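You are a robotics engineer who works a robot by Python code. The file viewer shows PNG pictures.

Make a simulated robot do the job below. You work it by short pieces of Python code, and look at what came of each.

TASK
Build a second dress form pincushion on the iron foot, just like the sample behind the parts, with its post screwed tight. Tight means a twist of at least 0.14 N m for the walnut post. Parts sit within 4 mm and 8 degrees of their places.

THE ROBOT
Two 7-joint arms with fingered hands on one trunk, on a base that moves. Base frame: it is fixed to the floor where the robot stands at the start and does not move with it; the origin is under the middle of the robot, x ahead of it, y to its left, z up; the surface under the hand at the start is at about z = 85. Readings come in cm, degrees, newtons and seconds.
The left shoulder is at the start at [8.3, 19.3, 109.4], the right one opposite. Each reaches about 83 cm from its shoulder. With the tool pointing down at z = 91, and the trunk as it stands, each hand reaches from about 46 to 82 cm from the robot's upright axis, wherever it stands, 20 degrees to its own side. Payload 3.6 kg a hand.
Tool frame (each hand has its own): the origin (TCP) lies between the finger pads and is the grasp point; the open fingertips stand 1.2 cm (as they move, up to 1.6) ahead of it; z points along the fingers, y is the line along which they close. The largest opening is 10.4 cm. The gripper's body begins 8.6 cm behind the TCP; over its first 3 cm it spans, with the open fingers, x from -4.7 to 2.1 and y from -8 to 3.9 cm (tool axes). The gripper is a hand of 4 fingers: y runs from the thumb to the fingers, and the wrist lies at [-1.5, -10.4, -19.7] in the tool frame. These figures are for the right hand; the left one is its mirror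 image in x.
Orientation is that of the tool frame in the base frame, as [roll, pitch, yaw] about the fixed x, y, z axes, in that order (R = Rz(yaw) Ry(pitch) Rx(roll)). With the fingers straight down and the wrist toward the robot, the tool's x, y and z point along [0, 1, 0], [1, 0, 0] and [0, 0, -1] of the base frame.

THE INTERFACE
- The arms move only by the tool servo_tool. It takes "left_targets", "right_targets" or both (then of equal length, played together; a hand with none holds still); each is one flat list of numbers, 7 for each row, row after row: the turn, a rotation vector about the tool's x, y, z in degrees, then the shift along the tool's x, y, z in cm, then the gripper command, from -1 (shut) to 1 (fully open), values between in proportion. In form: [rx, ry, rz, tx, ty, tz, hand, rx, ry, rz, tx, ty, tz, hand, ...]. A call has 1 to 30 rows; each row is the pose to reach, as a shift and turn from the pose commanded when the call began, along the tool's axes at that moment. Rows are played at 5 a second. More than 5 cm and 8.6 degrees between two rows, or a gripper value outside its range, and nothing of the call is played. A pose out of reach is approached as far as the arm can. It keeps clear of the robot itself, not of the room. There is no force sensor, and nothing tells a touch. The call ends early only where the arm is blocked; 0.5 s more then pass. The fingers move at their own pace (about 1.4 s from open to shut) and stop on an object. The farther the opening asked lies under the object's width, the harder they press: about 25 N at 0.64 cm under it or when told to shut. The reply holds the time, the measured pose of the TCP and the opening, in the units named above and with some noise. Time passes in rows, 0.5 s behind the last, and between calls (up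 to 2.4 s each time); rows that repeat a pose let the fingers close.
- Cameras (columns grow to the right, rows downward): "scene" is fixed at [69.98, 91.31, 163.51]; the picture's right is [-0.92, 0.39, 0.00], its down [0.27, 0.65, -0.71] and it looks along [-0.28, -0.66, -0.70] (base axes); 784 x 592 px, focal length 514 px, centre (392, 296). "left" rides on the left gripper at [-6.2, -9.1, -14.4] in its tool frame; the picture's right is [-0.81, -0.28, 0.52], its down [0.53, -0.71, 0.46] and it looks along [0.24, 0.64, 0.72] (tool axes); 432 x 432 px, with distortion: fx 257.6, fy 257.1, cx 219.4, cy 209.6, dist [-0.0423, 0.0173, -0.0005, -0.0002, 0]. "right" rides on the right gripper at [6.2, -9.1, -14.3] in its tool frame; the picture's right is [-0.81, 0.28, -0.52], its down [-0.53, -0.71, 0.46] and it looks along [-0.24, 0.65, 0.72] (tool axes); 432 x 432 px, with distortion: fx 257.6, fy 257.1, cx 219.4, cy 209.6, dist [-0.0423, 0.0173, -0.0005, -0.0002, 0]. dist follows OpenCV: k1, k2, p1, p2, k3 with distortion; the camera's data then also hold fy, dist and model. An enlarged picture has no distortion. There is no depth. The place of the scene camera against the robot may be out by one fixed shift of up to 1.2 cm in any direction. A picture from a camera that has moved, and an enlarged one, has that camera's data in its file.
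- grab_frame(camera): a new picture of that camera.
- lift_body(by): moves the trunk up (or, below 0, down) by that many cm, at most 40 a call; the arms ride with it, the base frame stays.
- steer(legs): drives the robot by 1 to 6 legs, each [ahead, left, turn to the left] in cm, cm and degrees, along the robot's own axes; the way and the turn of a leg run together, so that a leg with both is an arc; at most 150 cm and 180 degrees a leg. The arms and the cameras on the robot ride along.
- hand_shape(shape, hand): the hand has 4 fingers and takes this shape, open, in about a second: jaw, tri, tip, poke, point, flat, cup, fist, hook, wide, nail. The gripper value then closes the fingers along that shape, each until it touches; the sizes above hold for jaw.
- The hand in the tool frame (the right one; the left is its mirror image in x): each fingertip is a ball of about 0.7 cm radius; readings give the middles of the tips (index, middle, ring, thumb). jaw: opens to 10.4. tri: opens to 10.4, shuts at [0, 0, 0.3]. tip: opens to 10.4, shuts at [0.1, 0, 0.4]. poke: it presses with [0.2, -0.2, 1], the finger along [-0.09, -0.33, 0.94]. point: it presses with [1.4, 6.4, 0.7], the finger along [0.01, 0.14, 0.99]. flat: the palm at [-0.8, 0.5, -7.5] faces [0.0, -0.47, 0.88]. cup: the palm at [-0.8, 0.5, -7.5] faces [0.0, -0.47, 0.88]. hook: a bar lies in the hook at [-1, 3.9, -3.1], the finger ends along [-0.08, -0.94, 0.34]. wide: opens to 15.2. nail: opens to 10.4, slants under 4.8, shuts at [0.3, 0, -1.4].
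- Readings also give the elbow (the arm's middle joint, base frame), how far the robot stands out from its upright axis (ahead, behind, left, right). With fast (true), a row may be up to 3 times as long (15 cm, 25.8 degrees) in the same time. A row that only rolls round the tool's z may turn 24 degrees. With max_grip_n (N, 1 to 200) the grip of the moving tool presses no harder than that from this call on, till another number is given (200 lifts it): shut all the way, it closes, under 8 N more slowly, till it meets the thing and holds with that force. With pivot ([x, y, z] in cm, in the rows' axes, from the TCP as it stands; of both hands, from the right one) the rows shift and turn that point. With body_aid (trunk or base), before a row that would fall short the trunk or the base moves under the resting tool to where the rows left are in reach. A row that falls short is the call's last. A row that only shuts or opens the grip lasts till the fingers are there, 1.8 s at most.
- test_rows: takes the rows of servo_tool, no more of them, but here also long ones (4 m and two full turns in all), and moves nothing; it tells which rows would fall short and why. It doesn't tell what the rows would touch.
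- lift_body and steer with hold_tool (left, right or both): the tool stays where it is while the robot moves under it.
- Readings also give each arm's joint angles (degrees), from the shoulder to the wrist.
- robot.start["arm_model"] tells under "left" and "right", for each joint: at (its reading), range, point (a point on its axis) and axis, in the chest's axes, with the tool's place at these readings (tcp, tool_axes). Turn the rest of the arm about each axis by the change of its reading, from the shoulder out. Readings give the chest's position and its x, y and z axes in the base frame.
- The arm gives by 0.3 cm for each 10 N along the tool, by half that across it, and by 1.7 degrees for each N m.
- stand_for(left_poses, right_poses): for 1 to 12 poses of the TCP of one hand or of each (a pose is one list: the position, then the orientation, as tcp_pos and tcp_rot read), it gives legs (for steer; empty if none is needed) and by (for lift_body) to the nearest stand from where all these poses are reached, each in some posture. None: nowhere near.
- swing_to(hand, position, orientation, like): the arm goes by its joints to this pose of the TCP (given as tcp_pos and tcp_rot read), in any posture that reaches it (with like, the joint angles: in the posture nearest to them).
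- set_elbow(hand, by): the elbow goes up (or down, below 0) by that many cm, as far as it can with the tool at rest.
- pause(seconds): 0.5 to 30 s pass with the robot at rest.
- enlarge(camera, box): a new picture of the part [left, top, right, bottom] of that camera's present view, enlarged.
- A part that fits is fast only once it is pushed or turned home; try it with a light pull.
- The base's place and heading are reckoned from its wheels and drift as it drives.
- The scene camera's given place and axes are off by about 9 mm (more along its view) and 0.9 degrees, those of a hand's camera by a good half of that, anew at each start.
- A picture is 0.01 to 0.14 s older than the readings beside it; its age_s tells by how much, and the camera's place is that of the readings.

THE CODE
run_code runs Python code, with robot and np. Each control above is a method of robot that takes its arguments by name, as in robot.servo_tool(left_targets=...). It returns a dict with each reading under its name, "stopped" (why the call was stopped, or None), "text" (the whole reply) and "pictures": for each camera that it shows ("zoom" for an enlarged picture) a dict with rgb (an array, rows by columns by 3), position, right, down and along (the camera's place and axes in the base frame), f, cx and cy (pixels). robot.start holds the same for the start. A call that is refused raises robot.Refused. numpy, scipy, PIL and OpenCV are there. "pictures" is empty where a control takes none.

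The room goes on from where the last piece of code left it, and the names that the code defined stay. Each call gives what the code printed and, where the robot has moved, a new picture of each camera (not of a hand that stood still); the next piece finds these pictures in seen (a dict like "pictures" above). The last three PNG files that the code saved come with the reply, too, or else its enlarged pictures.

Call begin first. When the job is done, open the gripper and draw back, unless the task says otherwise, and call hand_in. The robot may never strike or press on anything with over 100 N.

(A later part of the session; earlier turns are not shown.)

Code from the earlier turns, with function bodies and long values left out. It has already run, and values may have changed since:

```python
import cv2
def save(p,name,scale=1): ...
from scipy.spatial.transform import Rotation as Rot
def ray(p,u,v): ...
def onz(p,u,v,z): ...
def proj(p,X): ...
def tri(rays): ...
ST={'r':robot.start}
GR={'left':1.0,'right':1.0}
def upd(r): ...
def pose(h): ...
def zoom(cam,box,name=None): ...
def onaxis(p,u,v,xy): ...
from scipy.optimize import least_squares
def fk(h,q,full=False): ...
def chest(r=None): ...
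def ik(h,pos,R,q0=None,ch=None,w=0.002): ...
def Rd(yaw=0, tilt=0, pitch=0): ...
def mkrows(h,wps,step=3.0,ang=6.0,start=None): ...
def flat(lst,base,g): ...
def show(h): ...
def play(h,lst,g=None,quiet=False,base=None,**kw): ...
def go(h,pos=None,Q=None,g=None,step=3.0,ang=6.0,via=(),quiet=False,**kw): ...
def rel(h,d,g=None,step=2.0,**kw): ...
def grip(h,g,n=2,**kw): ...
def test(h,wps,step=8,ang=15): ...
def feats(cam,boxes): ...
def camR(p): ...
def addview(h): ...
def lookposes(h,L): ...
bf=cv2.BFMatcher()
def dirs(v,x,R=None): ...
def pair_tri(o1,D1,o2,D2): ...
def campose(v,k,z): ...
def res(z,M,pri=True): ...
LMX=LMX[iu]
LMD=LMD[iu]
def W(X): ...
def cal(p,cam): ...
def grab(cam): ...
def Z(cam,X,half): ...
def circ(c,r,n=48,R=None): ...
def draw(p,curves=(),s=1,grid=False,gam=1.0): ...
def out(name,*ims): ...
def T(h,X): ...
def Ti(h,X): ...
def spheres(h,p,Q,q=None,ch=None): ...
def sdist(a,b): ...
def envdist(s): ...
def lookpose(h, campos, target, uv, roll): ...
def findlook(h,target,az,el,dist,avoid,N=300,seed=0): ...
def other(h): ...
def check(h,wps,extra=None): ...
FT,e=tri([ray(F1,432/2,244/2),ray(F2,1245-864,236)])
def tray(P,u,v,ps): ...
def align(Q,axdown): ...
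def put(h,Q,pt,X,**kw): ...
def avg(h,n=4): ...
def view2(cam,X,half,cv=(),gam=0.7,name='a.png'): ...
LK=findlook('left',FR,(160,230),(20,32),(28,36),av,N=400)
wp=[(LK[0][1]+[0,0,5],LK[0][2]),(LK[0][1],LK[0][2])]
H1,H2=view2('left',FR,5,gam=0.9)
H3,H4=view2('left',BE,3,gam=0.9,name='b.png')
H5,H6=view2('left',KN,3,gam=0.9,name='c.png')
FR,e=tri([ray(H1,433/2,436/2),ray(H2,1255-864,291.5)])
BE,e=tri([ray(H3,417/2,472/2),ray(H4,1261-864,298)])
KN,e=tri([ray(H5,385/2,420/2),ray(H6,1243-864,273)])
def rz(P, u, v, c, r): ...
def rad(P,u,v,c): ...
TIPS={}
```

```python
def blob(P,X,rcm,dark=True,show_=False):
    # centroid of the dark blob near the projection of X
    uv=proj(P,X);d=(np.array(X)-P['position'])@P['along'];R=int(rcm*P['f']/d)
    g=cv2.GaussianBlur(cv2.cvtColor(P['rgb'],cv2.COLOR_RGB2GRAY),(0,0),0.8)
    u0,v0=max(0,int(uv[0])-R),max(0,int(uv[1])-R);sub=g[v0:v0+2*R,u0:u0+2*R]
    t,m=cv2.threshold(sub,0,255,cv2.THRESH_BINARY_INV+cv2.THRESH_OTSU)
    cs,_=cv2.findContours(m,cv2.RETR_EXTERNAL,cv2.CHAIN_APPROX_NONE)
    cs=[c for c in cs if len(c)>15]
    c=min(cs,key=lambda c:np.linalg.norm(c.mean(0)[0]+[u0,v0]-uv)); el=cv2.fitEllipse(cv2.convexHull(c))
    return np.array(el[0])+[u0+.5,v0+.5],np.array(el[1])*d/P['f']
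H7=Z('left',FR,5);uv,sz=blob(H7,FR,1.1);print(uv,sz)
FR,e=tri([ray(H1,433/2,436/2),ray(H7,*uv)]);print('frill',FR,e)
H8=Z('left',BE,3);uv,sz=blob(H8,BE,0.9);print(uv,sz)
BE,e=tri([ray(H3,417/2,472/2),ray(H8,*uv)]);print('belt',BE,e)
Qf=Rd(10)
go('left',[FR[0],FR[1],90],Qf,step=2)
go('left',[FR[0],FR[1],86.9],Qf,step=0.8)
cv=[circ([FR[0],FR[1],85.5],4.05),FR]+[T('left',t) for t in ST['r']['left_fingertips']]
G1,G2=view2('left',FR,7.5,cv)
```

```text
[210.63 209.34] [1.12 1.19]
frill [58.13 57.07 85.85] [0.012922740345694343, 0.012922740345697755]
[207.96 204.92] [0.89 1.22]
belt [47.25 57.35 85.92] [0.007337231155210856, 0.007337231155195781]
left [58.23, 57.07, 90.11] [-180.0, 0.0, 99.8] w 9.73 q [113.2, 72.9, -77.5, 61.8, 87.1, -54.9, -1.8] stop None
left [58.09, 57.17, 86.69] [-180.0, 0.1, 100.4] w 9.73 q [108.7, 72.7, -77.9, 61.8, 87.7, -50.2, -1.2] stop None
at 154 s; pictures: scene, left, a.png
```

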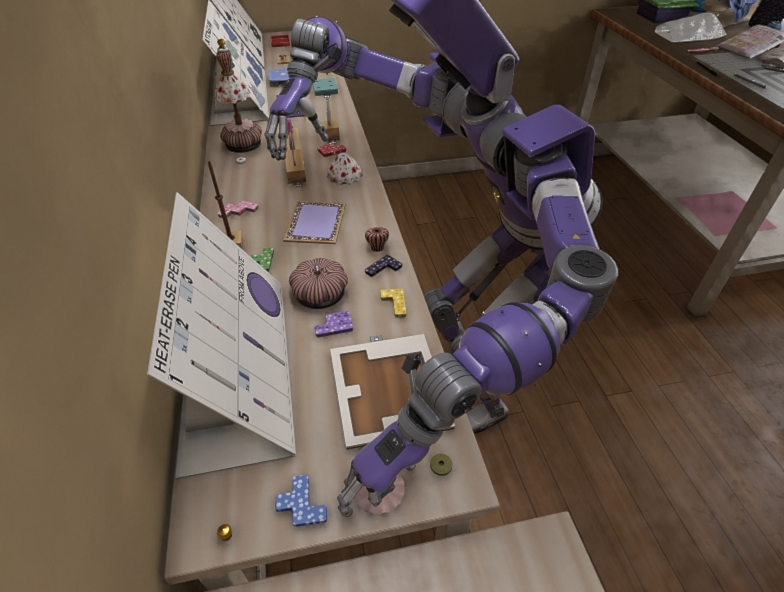

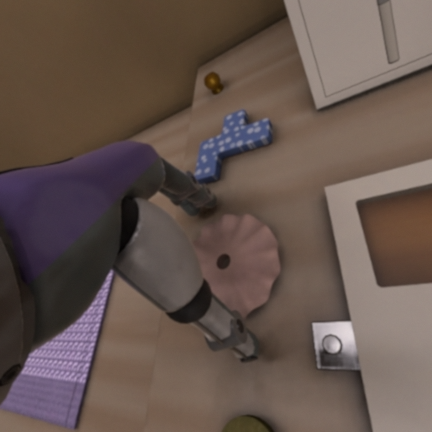

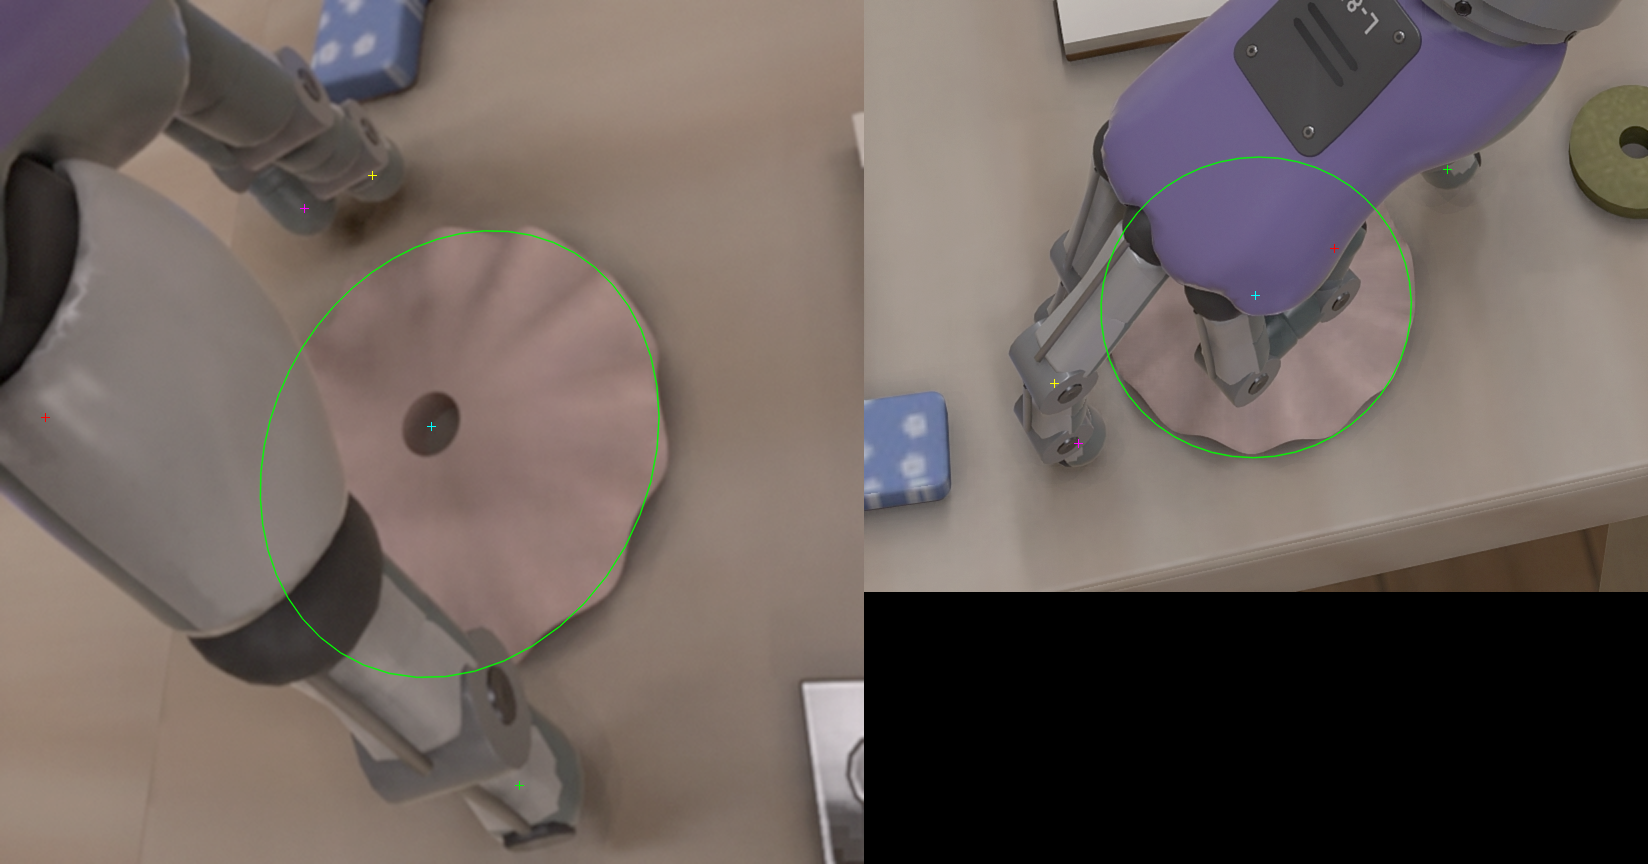

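```python
rel('left',[0,0,-0.5],step=0.25);print(ST['r']['left_fingertips'])
grip('left',0.3,n=4,max_grip_n=6);show('left')
hin=Ti('left',FR);print(hin)
J1=Z('left',FR,6)
rel('left',[0,0,2.4],step=0.6);print(ST['r']['left_fingertips'])
X=T('left',hin)
J2=Z('left',X,6);J3=Z('scene',X,7)
out('a.png',draw(J1,[FR],gam=.7),draw(J2,[X],gam=.7),draw(J3,[X],gam=.7))
```

```text
left [58.18, 57.01, 86.26] [-180.0, 0.1, 100.4] w 9.73 q [108.1, 72.6, -77.9, 61.6, 87.9, -49.5, -1.3] stop None
[[-0.79, 5.62, 0.43], [0.9, 5.86, 0.37], [2.54, -0.71, -5.59], [0.01, -5.94, 0.13]]
w 7.34 [[-0.95, 4.63, 0.51], [0.95, 4.58, 0.4], [2.5, -0.75, -6.27], [0.02, -4.07, 0.3]] None
left [58.18, 57.0, 86.29] [-180.0, 0.1, 100.4] w 7.34 q [108.1, 72.6, -77.9, 61.6, 87.9, -49.6, -1.3] stop None
[ 0.07 -0.04  0.44]
left [58.16, 57.12, 88.75] [-180.0, 0.1, 100.4] w 7.34 q [110.6, 73.0, -76.5, 62.3, 86.6, -53.2, -0.9] stop None
[[-0.95, 4.63, 0.51], [0.95, 4.58, 0.4], [2.49, -0.48, -6.63], [0.02, -4.07, 0.3]]
at 159 s; pictures: scene, left, a.png
```

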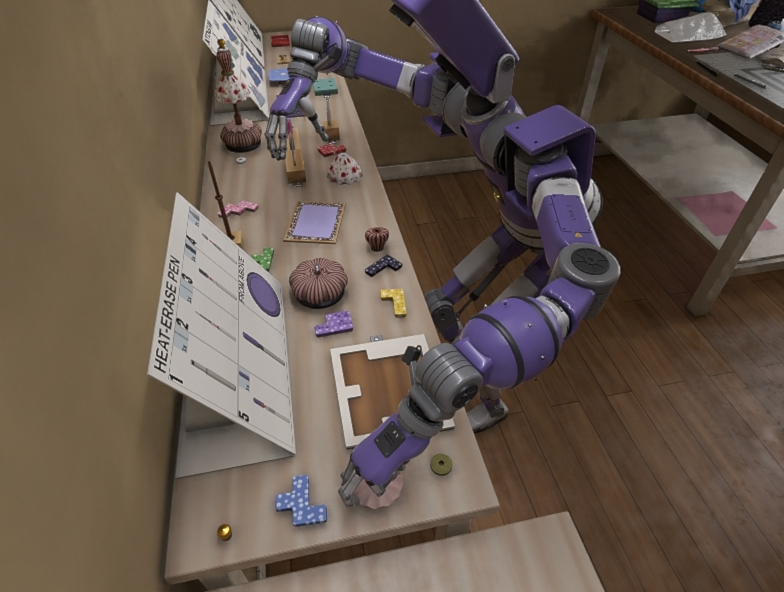

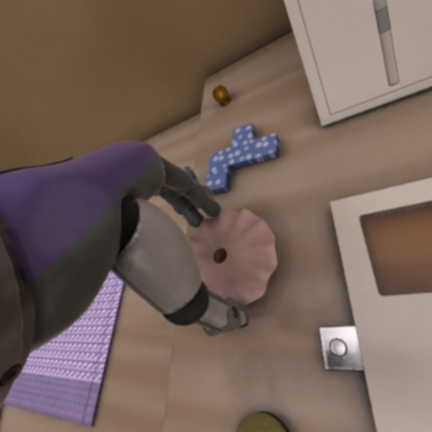

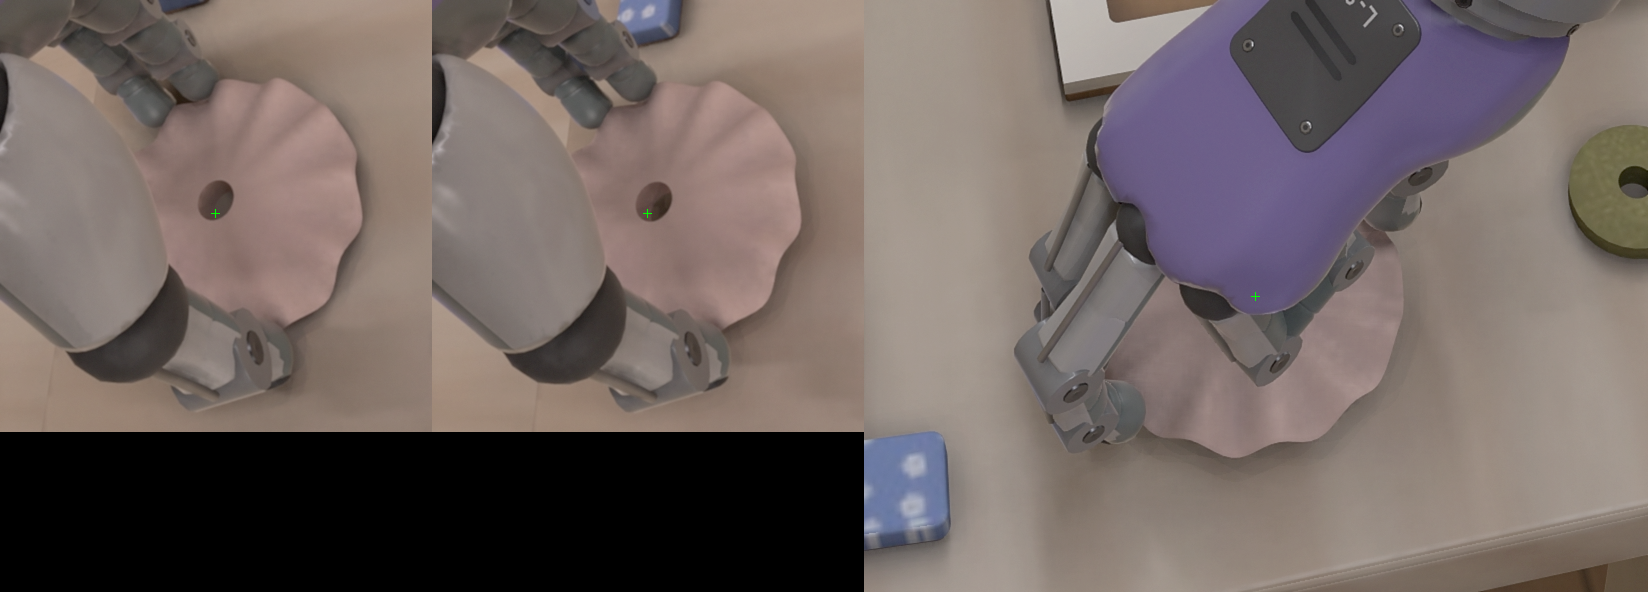

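```python
rel('left',[0,0,10],step=1.5)
go('left',[53,26,101],Rd(-15),step=2,ang=4);print(ST['r']['left_fingertips'])
POST=np.array([68.2,-12.8,0])
postS=np.array([[68.2,-12.8,zz,1.5] for zz in range(88,110,2)])
av=np.vstack([spheres('left',FT+[0,0,k],Rd(-30)) for k in (-2,0,6)]+[np.r_[FT-[0,0,4],7]]+[postS,[36,0.5,88,4],[32.5,-35,88,6],[46,-39,94,5],[44,-50,93,6]])
LK=findlook('right',FT,(205,260),(12,25),(26,38),av,N=1500)
```

```text
left [58.1, 57.28, 98.87] [-180.0, 0.1, 100.4] w 7.26 q [121.7, 70.7, -70.5, 59.3, 81.6, -68.9, -2.5] stop None
left [52.86, 25.88, 100.82] [-179.9, -0.2, 74.9] w 7.2 q [121.4, 69.1, -71.0, 113.3, 79.0, -74.7, 29.8] stop None
[[-0.77, 4.61, 0.35], [0.95, 4.58, 0.4], [2.56, -0.35, -6.59], [0.04, -4.15, 0.29]]
6.6 [ 49.87 -13.88  96.78] [159.41 -27.36 122.63] [ 102.54   75.    -71.34  122.87  -91.01   30.95 -152.27] [243.72  24.7   37.12  83.85 176.18]
6.1 [ 52.21  -4.73 100.22] [133.09   7.61 152.18] [ 130.48   62.71 -109.29  119.22 -132.94   -8.05 -147.98] [240.82  17.68  31.3  119.01 237.09]
5.9 [ 56.62  -7.8  100.25] [140.71  11.14 150.2 ] [ 149.83   56.06 -129.2   111.13 -137.26  -10.82 -137.77] [249.01  20.55  31.88  86.77 181.29]
5.9 [ 49.79  -3.31 100.56] [131.78   8.36 157.38] [ 131.88   62.44 -111.31  120.89 -139.22  -12.08 -143.16] [238.43  17.18  31.78 143.81 262.14]
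5.8 [ 52.03  -3.77 103.93] [124.71  15.17 156.4 ] [ 125.34   62.65 -101.71  116.84 -142.99  -16.66 -145.58] [242.72  18.59  31.41  88.87 278.9 ]
at 165 s; pictures: scene, left
```

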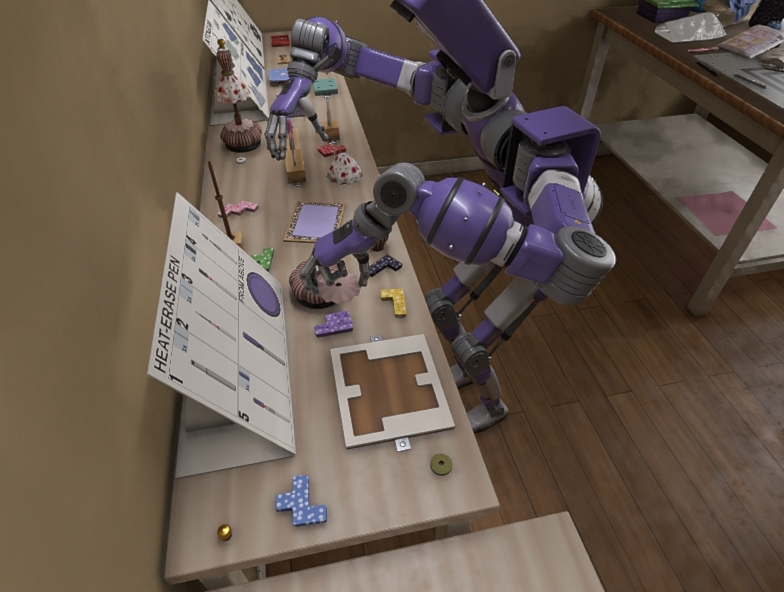

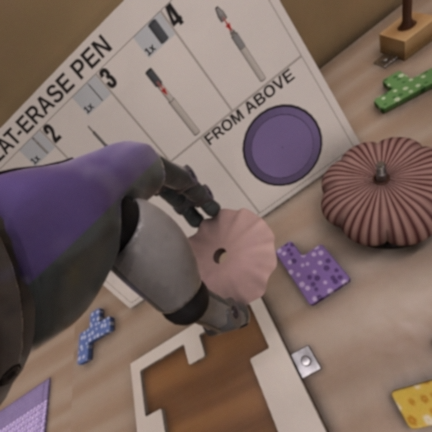

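```python
OBSR=(LK[0][1],LK[0][2])
check('right',[OBSR],av[-16:]);go('right',*OBSR)
Qf=Rd(-25)
put('left',Qf,[0,0.2,0.45],FT+[0,0,7],step=2,ang=4)
put('left',Qf,[0,0.2,0.45],FT+[0,0,2.2],step=1)
upd(robot.pause(seconds=0.5))
def view3(X,half,cv=(),gam=0.75,name='a.png',s=1.5):
    P=[Z(c,X,half) for c in ('left','right','scene')]
    ims=[draw(P[0],cv,s=s,gam=gam),draw(P[1],cv,s=s,gam=gam),draw(P[2],cv,gam=gam)[:,192:592]]
    out(name,*ims);return P
P=view3(FT+[0,0,1.2],5,[np.array([FT-[0,0,2],FT+[0,0,3]])])
```

```text
env 7.3 other 31.5 extra 7.8 ikerr 0.00 margin 20 [ 101.   75.  -69.  123.  -91.   32. -152.]
right [49.72, -14.05, 97.01] [159.4, -26.8, 122.1] w 9.9 q [97.7, 75.1, -65.7, 123.6, -92.9, 32.5, -151.1] stop None
left [53.15, 10.06, 100.89] [-179.9, 0.2, 65.3] w 7.34 q [124.1, 47.4, -74.1, 113.8, 73.7, -77.5, 42.4] stop None
left [53.19, 10.27, 95.5] [179.9, -0.3, 64.8] w 7.32 q [117.9, 49.0, -76.4, 116.3, 67.0, -72.9, 43.3] stop None
at 170 s; pictures: scene, right, left, a.png
```

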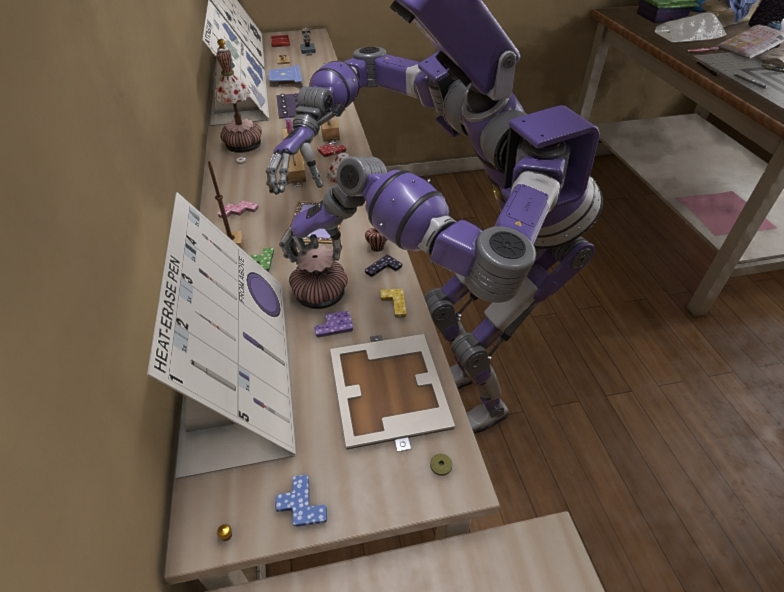

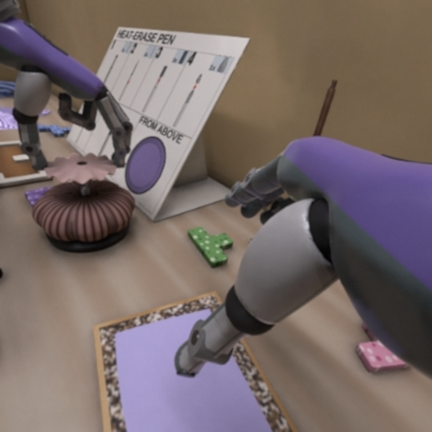

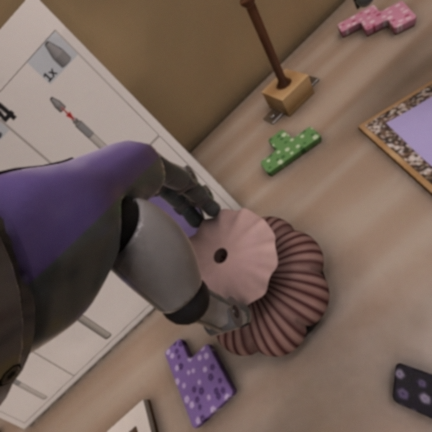

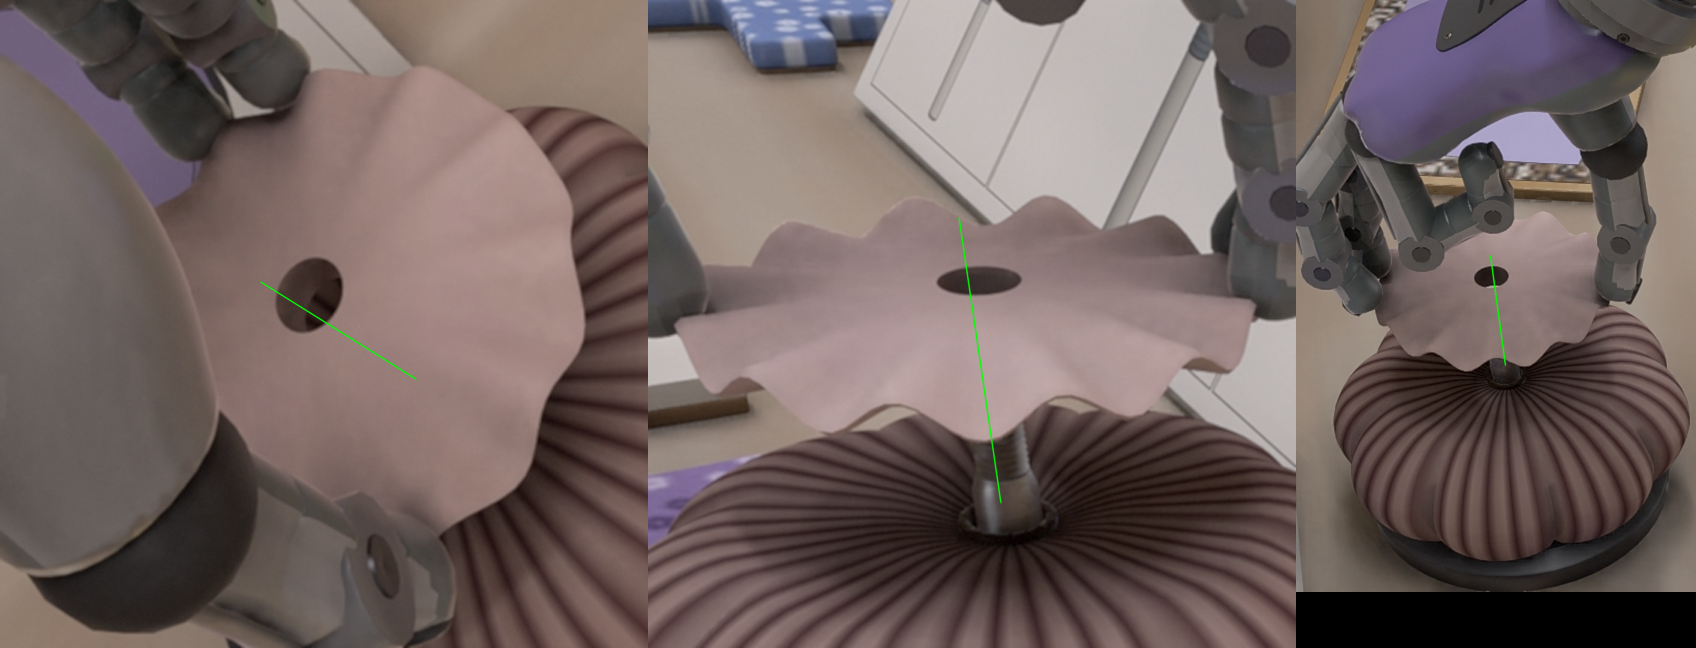

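```python
keepLM=np.linalg.norm(LMX[:,:2]-FT[:2],axis=1)>7
for c_,r_ in [([36,0.5],4),([57.3,-40.4],7.5),([32.5,-35],6),([58,57],5),([47.2,57.3],3),([68.2,-12.8],2)]: keepLM&=np.linalg.norm(LMX[:,:2]-c_,axis=1)>r_
LMX=LMX[keepLM];LMD=LMD[keepLM]
FIX={}
def pnp(cam,gate=0.012,prior=(0.08,0.15),bx=None):
    bx=bx or [[a,b,a+144,b+144] for a in (0,144,288) for b in (0,144,288)]
    x,d,P=feats(cam,bx);P=cal(P,cam);pos=P['position'];R=camR(P)
    m=bf.match(d,LMD);m=[k for k in m if k.distance<230]
    xi=x[[k.queryIdx for k in m]];X=W(LMX[[k.trainIdx for k in m]])
    def rs(w,X,xi):
        Y=(Rot.from_rotvec(w[3:],degrees=True)*R).inv().apply(X-pos-w[:3]);return (Y[:,:2]/Y[:,2:]-xi)*780
    w=np.zeros(6)
    for thr in (gate*780,5,2,1.2):
        ok=np.linalg.norm(rs(w,X,xi),axis=1)<thr
        if ok.sum()<8: print('pnp failed',ok.sum());return None
        s=least_squares(lambda w:np.r_[rs(w,X[ok],xi[ok]).ravel(),w[:3]/prior[0],w[3:]/prior[1]],w,loss='soft_l1');w=s.x
    print('pnp',cam,ok.sum(),'rms %.2f'%rs(w,X[ok],xi[ok]).std(),w)
    FIX[cam]=(pos.copy(),w);return pos,w
def fixp(P):
    cam=P['cam']
    if cam in FIX and np.linalg.norm(FIX[cam][0]-P['position'])<1e-3:
        w=FIX[cam][1];q=dict(P);m=(Rot.from_rotvec(w[3:],degrees=True)*camR(P)).as_matrix()
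        q.update(position=P['position']+w[:3],right=m[:,0],down=m[:,1],along=m[:,2]);return q
    return P
pnp('left');pnp('right')
P=[fixp(p) for p in P]
Hh,e=tri([ray(P[0],309/1.5,295/1.5),ray(P[1],331/1.5,281/1.5),ray(P[2],387,276.5)]);print(Hh,e,Hh-FT,Ti('left',Hh))
print('stud seen by right',onaxis(P[1],(1007-648)/1.5,505/1.5,FT)[0]-FT, 'scene',onaxis(P[2],1506-1296+192,376,FT)[0]-FT)
out('a.png',draw(P[1],[np.array([FT-[0,0,2.4],FT+[0,0,3]]),circ(Hh,0.6),circ(Hh-[0,0,0.5],4.05)],s=2,gam=.7),draw(P[0],[np.array([FT-[0,0,2.4],FT+[0,0,3]]),circ(Hh,0.6),circ(Hh-[0,0,0.5],4.05)],s=2,gam=.7))
```

```text
pnp left 215 rms 0.40 [ 0.1   0.13  0.02  0.08  0.03 -0.08]
pnp right 335 rms 0.41 [-0.05  0.05 -0.01 -0.02 -0.01  0.  ]
[53.36 10.01 95.11] [0.015685852730774743, 0.01669757258508115, 0.022614251376225223] [ 0.04 -0.11  1.99] [-0.2   0.25  0.36]
stud seen by right [ 0.02 -0.01 -2.06] scene [ 0.03 -0.01 -2.5 ]
at 170 s; pictures: a.png
```

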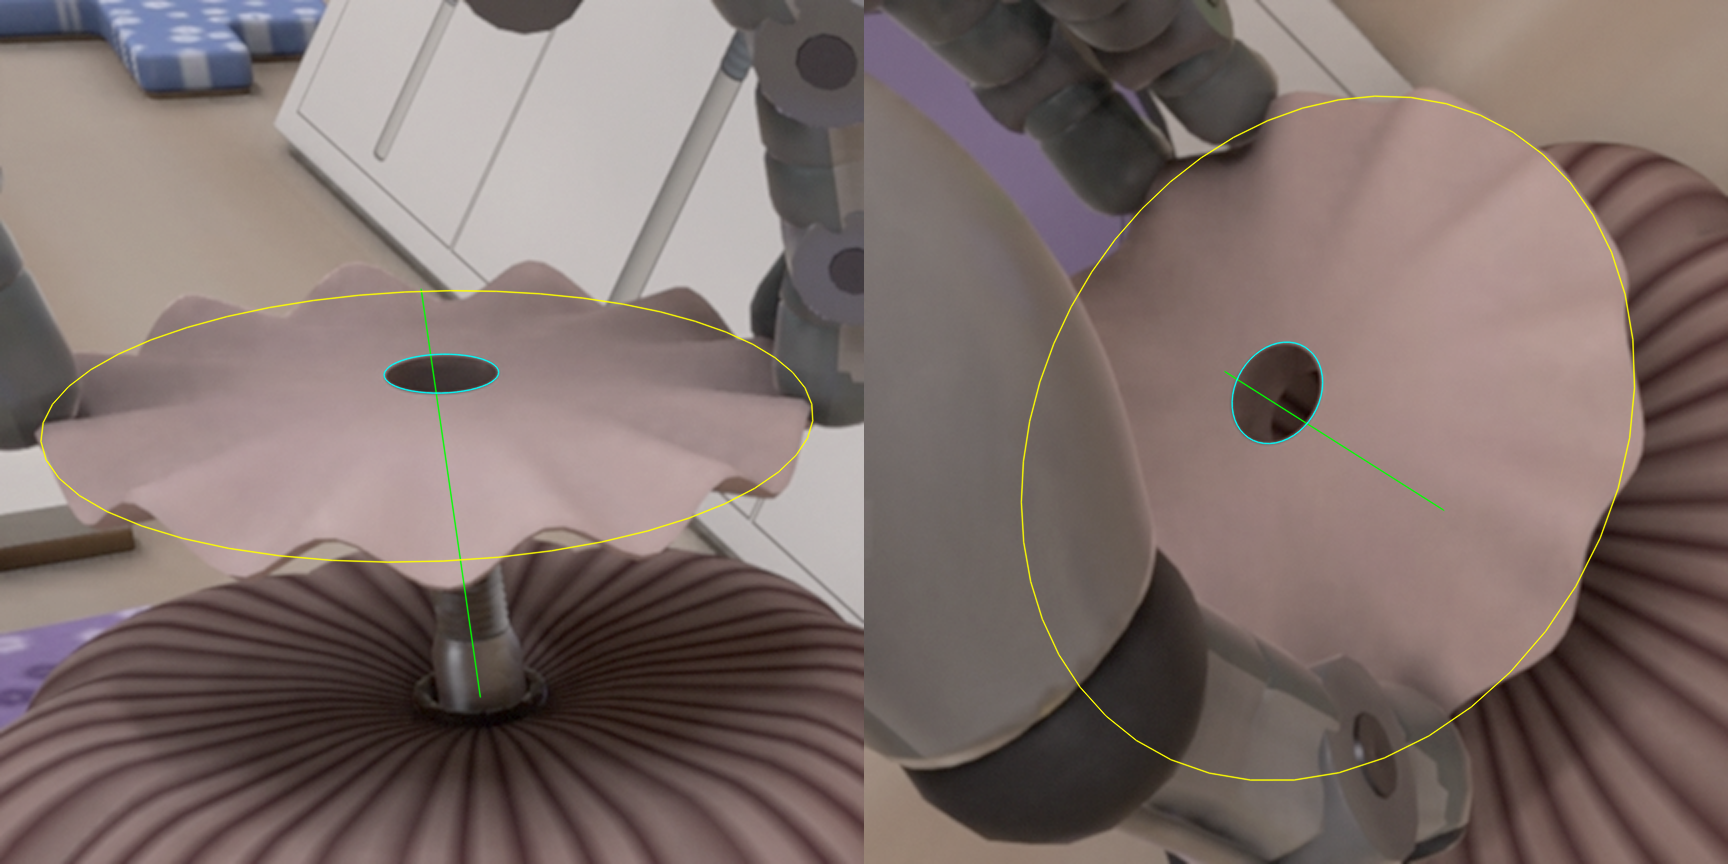

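```python
rel('left',[-0.04,0.11,-0.5]);rel('left',[0,0,-2.0],step=0.3)
print(ST['r']['left_fingertips'])
P=view3(FT,5,[np.array([FT-[0,0,2],FT+[0,0,3]])])
```

```text
left [53.14, 10.47, 94.97] [179.9, -0.3, 64.8] w 7.29 q [117.2, 49.4, -76.6, 116.5, 66.4, -72.4, 43.2] stop None
left [53.08, 10.29, 93.02] [179.9, -0.3, 64.8] w 7.29 q [114.8, 49.6, -77.4, 116.9, 63.7, -70.8, 43.8] stop None
[[-0.77, 4.63, 0.41], [0.95, 4.58, 0.4], [2.56, -0.35, -6.59], [0.0, -4.01, 0.3]]
at 173 s; pictures: scene, left, a.png
```

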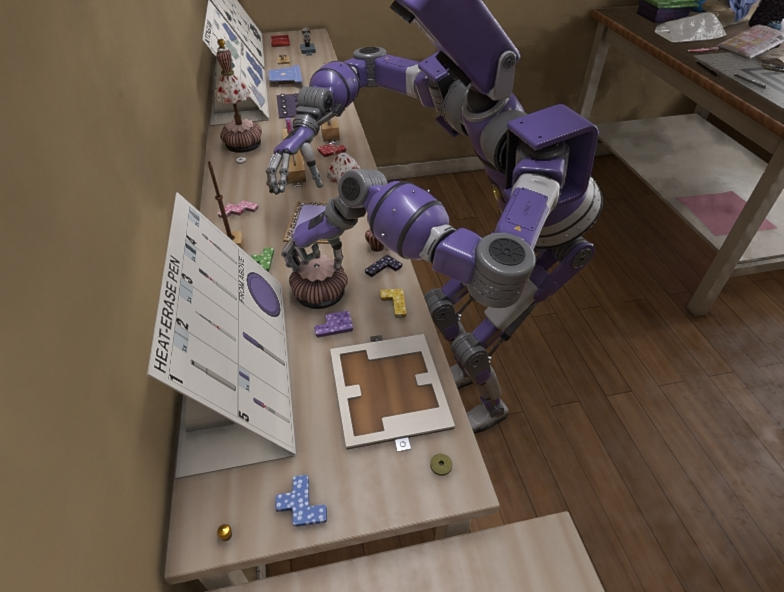

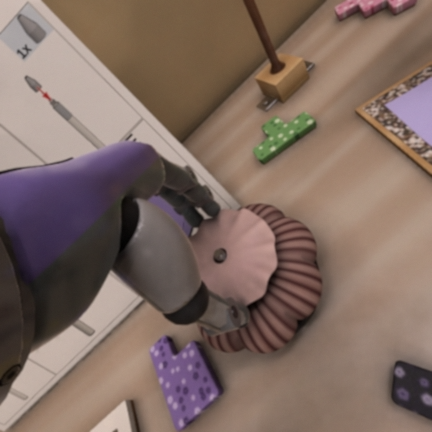

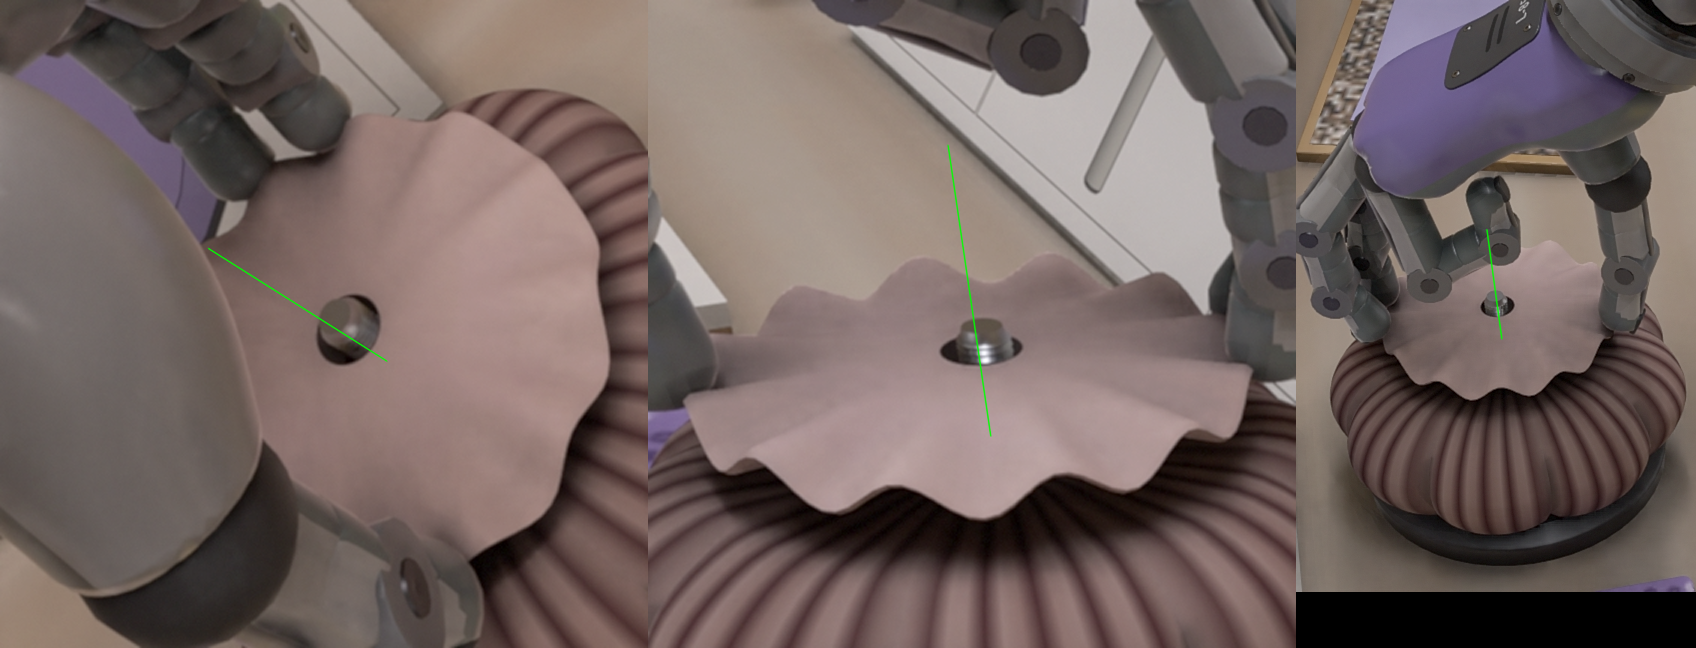

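```python
rel('left',[0,0,-1.05],step=0.25)
grip('left',0.85,n=3)
rel('left',[0,0,7],step=1.2)
P=view3(FT-[0,0,1],5,[FT])
```

```text
left [53.12, 10.27, 92.11] [-180.0, -0.4, 64.8] w 7.29 q [113.7, 49.6, -77.8, 117.0, 62.3, -70.1, 44.2] stop None
w 9.7 [[-0.91, 5.52, 0.29], [0.72, 5.62, 0.45], [2.51, -0.76, -5.44], [0.07, -5.59, 0.32]] None
left [53.11, 10.31, 99.07] [180.0, -0.3, 64.8] w 9.7 q [120.8, 48.3, -73.7, 115.1, 71.0, -76.3, 41.9] stop None
at 177 s; pictures: scene, left, a.png
```

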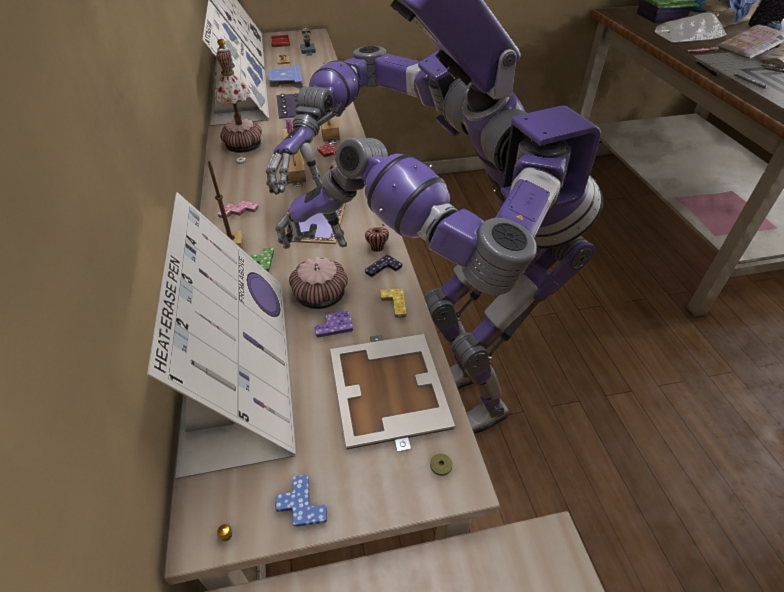

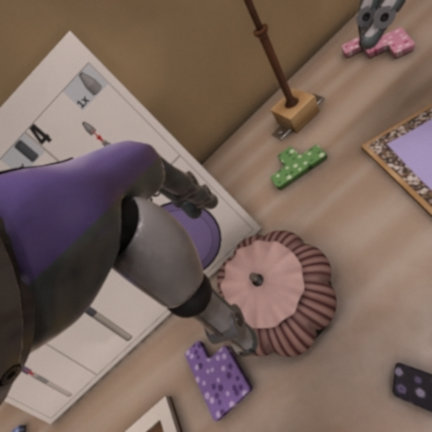

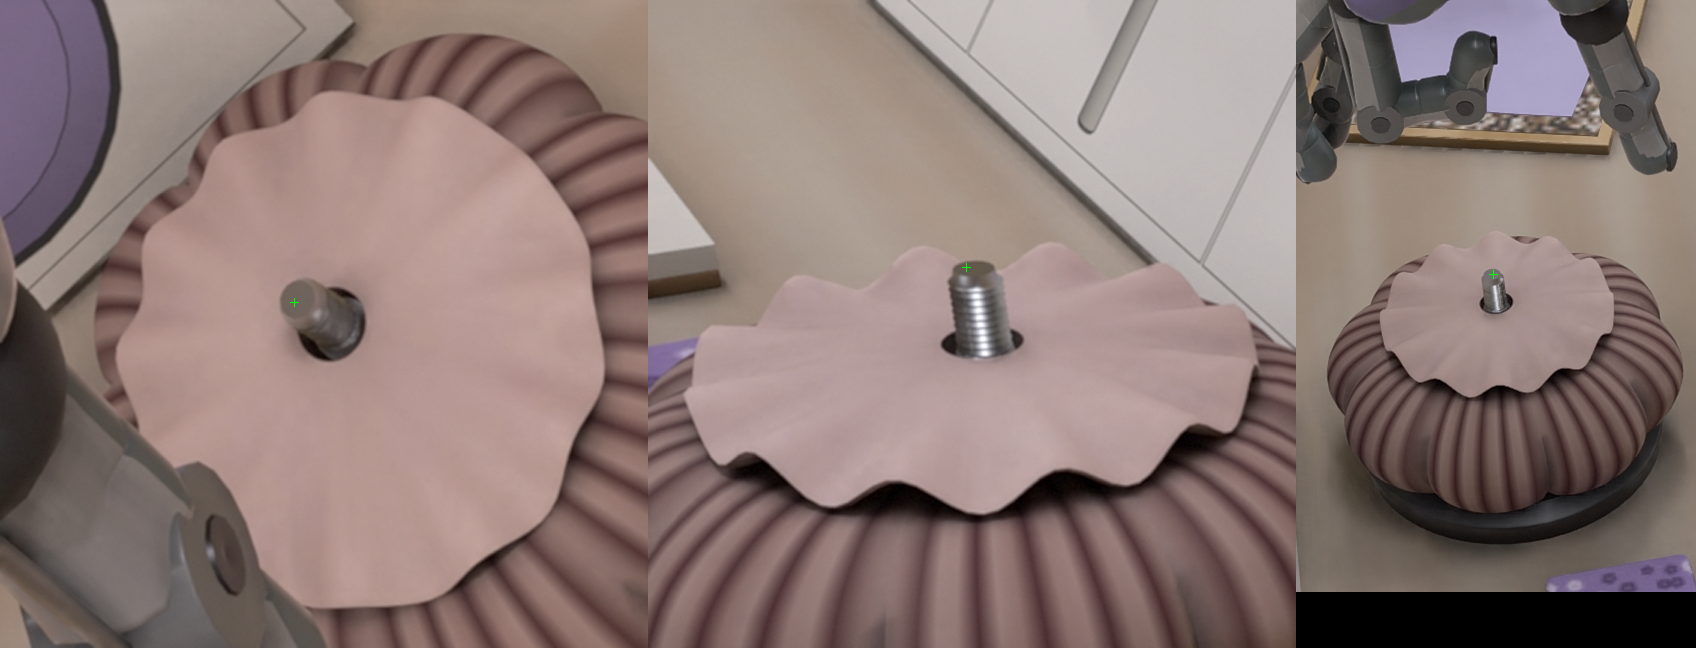

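```python
pnp('left');P=[fixp(p) for p in P]
print('frill top',tri([ray(P[1],334/1.5,344/1.5),ray(P[2],1496-1296+192,304)]))
go('left',[48,24,108],Rd(-25,-10));upd(robot.pause(seconds=0.5));pnp('left')
PC=np.array([68.3,-12.8,99.5])
K1=fixp(Z('left',PC-[0,0,1],13));K2=Z('scene',PC,12)
out('a.png',draw(K1,s=2,gam=.7),draw(K2,gam=.7))
K3=fixp(Z('left',PC+[0,0,4],5));K4=Z('scene',PC+[0,0,4],5)
out('b.png',draw(K3,s=2,gam=.7),draw(K4,gam=.7))
```

```text
pnp left 246 rms 0.33 [ 0.01  0.08  0.04 -0.05  0.01 -0.05]
frill top (array([53.37, 10.12, 91.77]), [0.01708858056948829, 0.017088580569501747])
left [47.94, 24.18, 108.0] [179.7, 10.0, 65.0] w 9.73 q [123.1, 71.7, -61.0, 111.4, 99.3, -79.5, 20.5] stop None
pnp left 521 rms 0.27 [ 0.03  0.03  0.04  0.05 -0.07 -0.05]
at 179 s; pictures: scene, left, a.png, b.png
```

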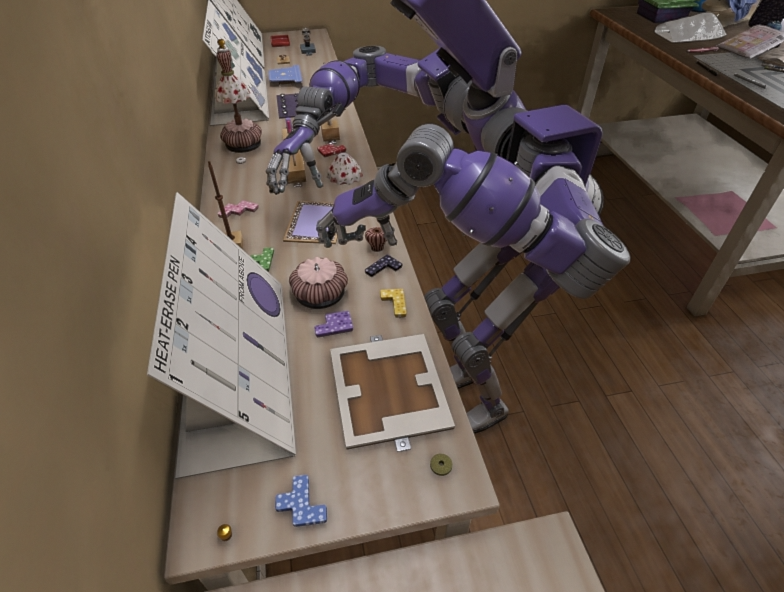

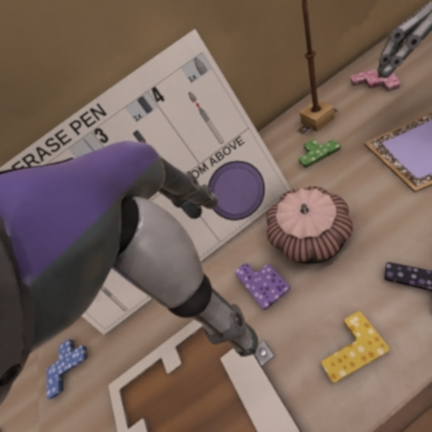

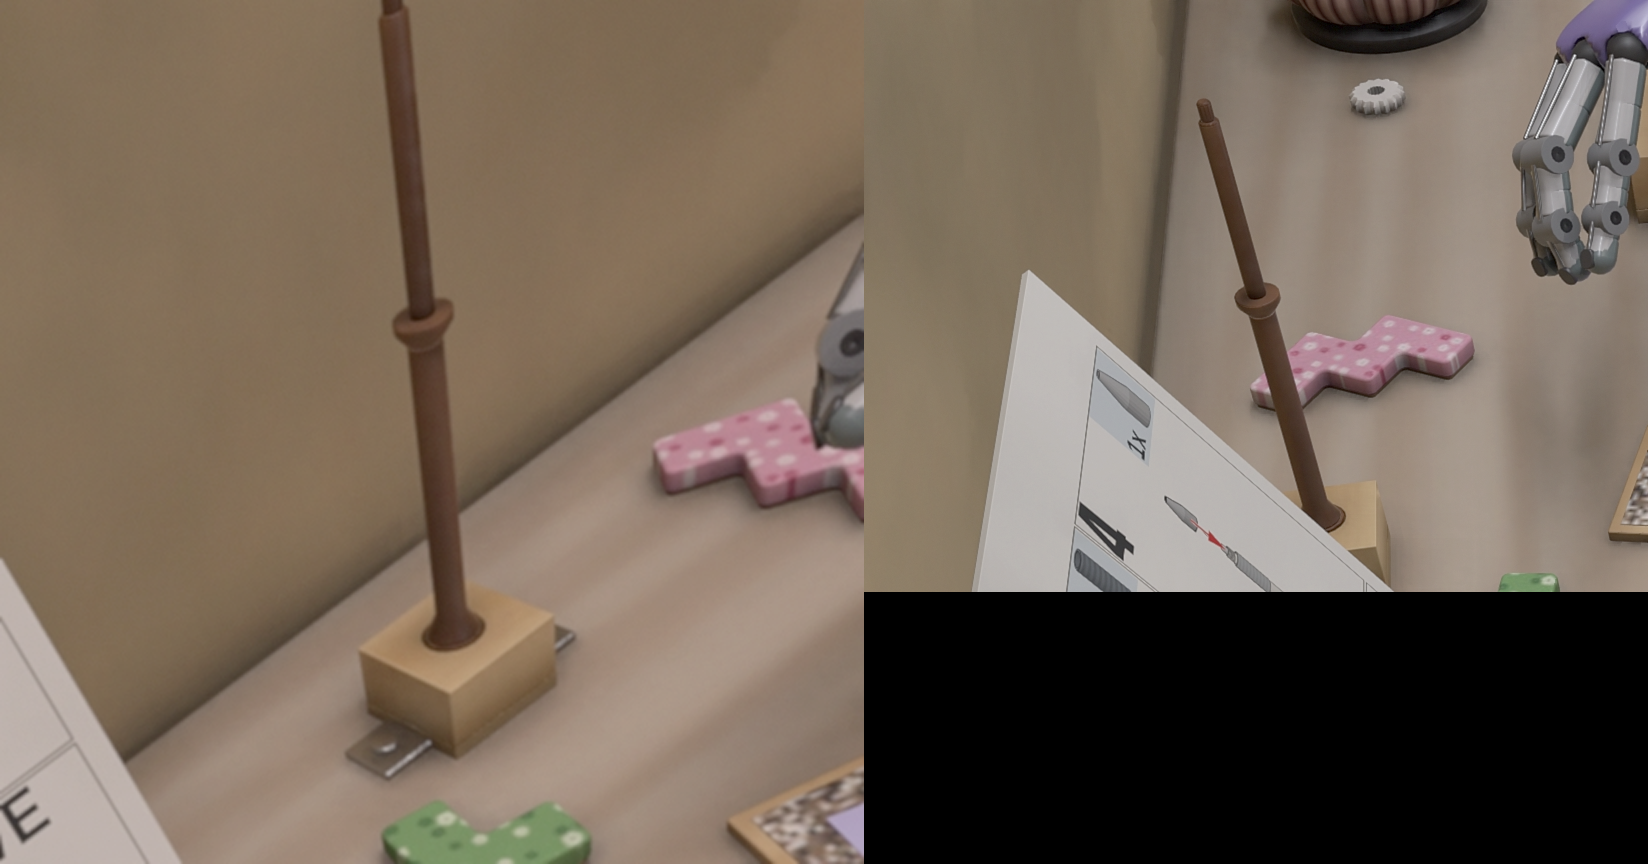

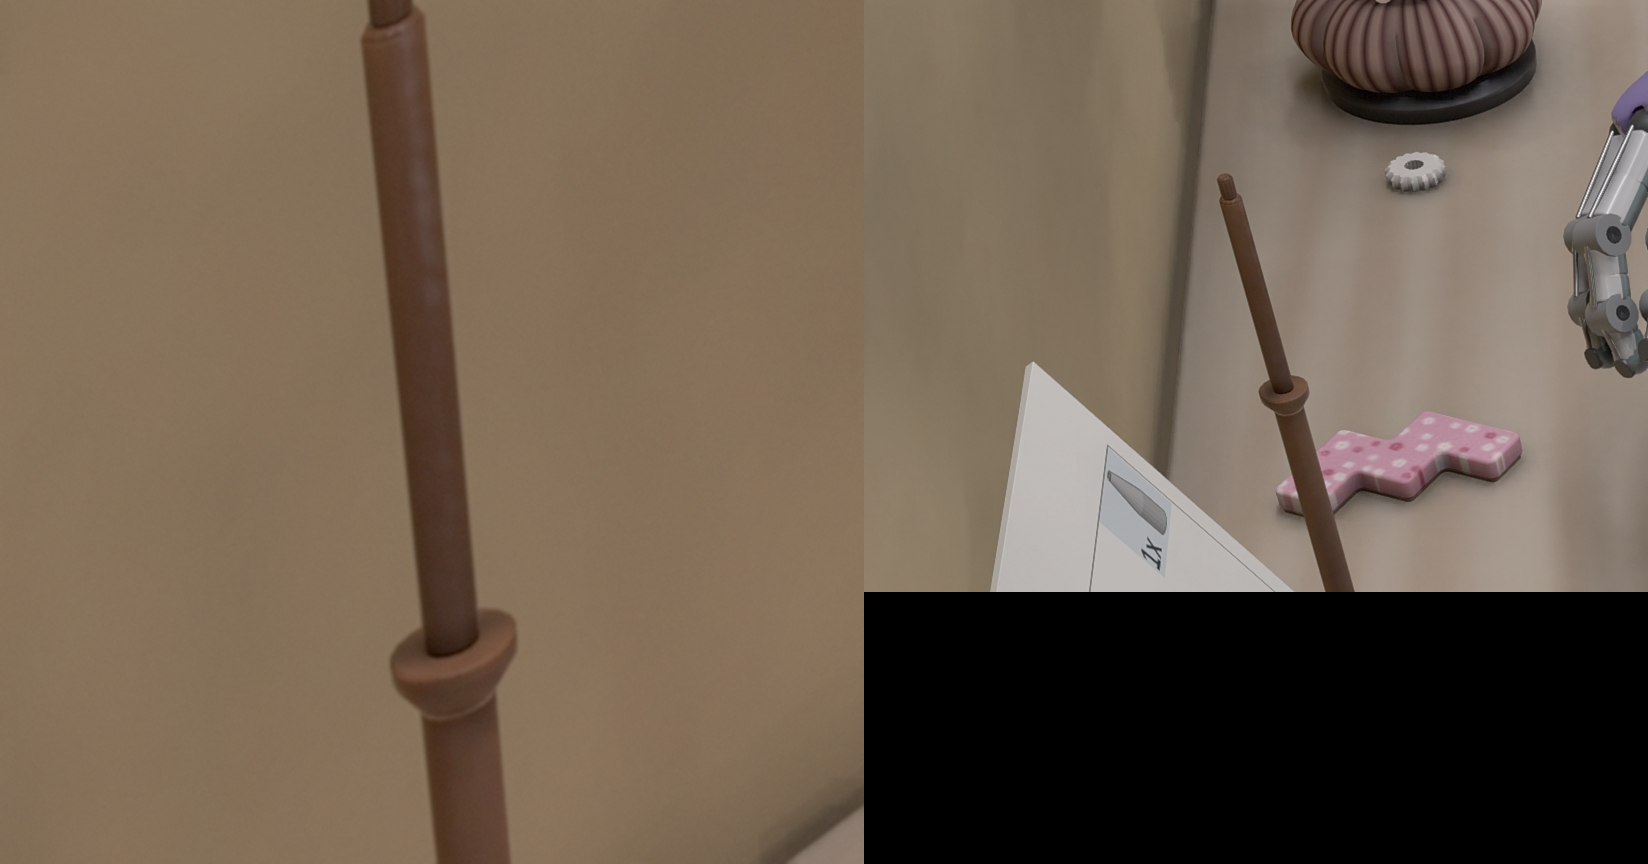

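```python
PS_,e=tri([ray(K3,393/2,21/2),ray(K4,1231-864,199)]);print('shoulder',PS_,e)
PC,e=tri([ray(K3,453/2,643/2),ray(K4,1284-864,390)]);print('collar',PC,e)
PB_,e=tri([ray(K1,454/2,631/2),ray(K2,1323-864,516)]);print('base',PB_,e)
print('top',onaxis(K4,1225-864,178,PS_)[0])
print('r upper',rad(K3,397/2,400/2,PC),rad(K3,457/2,400/2,PC),'r lower',rad(K3,428/2,800/2,PC),rad(K3,505/2,800/2,PC),'collar',rad(K3,390/2,662/2,PC),rad(K3,517/2,625/2,PC),'pin',rad(K3,369/2,5/2,PS_),rad(K3,412/2,5/2,PS_))
def yawrange(h,pos,y0=0,ch=None,Qf=Rd):
    q0,e=ik(h,pos,Qf(y0),ch=ch);o=[]
    for sg in (1,-1):
        q=q0.copy();y=y0
        while abs(y-y0)<220:
            q2,e=ik(h,pos,Qf(y+sg*5),q,ch=ch)
            if e>0.05: break
            q=q2;y+=sg*5
        o.append((y,q.round()))
    print(h,o)
for h in ('right','left'): yawrange(h,[53.3,10.1,112])
yawrange('right',[68.3,-12.8,106]);yawrange('right',[68.3,-12.8,113])
print(chest()[0])
```

```text
shoulder [ 68.23 -12.54 107.58] [0.030746490170962384, 0.030746490170964792]
collar [ 68.24 -12.55  99.68] [0.03179448993353149, 0.03179448993352989]
base [ 68.06 -12.4   88.47] [0.023259250864654562, 0.023259250864650367]
top [ 68.24 -12.54 108.36]
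r upper (0.41, 103.22) (0.361, 102.96) r lower (0.561, 97.5) (0.533, 97.16) collar (0.881, 99.73) (0.899, 99.7) pin (0.252, 107.87) (0.253, 107.7)
right [(60, array([ 136.,   13.,  -72.,   79.,  -86.,   77., -170.])), (-60, array([ 156.,  -20., -104.,   45.,  -83.,  114.,  -66.]))]
left [(110, array([ 168.,   -3., -140.,   59.,  134., -114.,  142.])), (-140, array([ 149.,   16., -110.,   43.,  153., -114., -103.]))]
right [(25, array([ 131.,   31.,  -77.,   67.,  -97.,   73., -168.])), (-75, array([ 136.,   -6.,  -92.,   21., -120.,  107.,  -88.]))]
right [(20, array([ 138.,   26.,  -77.,   58.,  -96.,   79., -166.])), (-60, array([ 144.,   -1.,  -93.,   28., -115.,  105., -101.]))]
[  6.36   0.03 112.51]
at 179 s; pictures: none, as the robot has not moved
```

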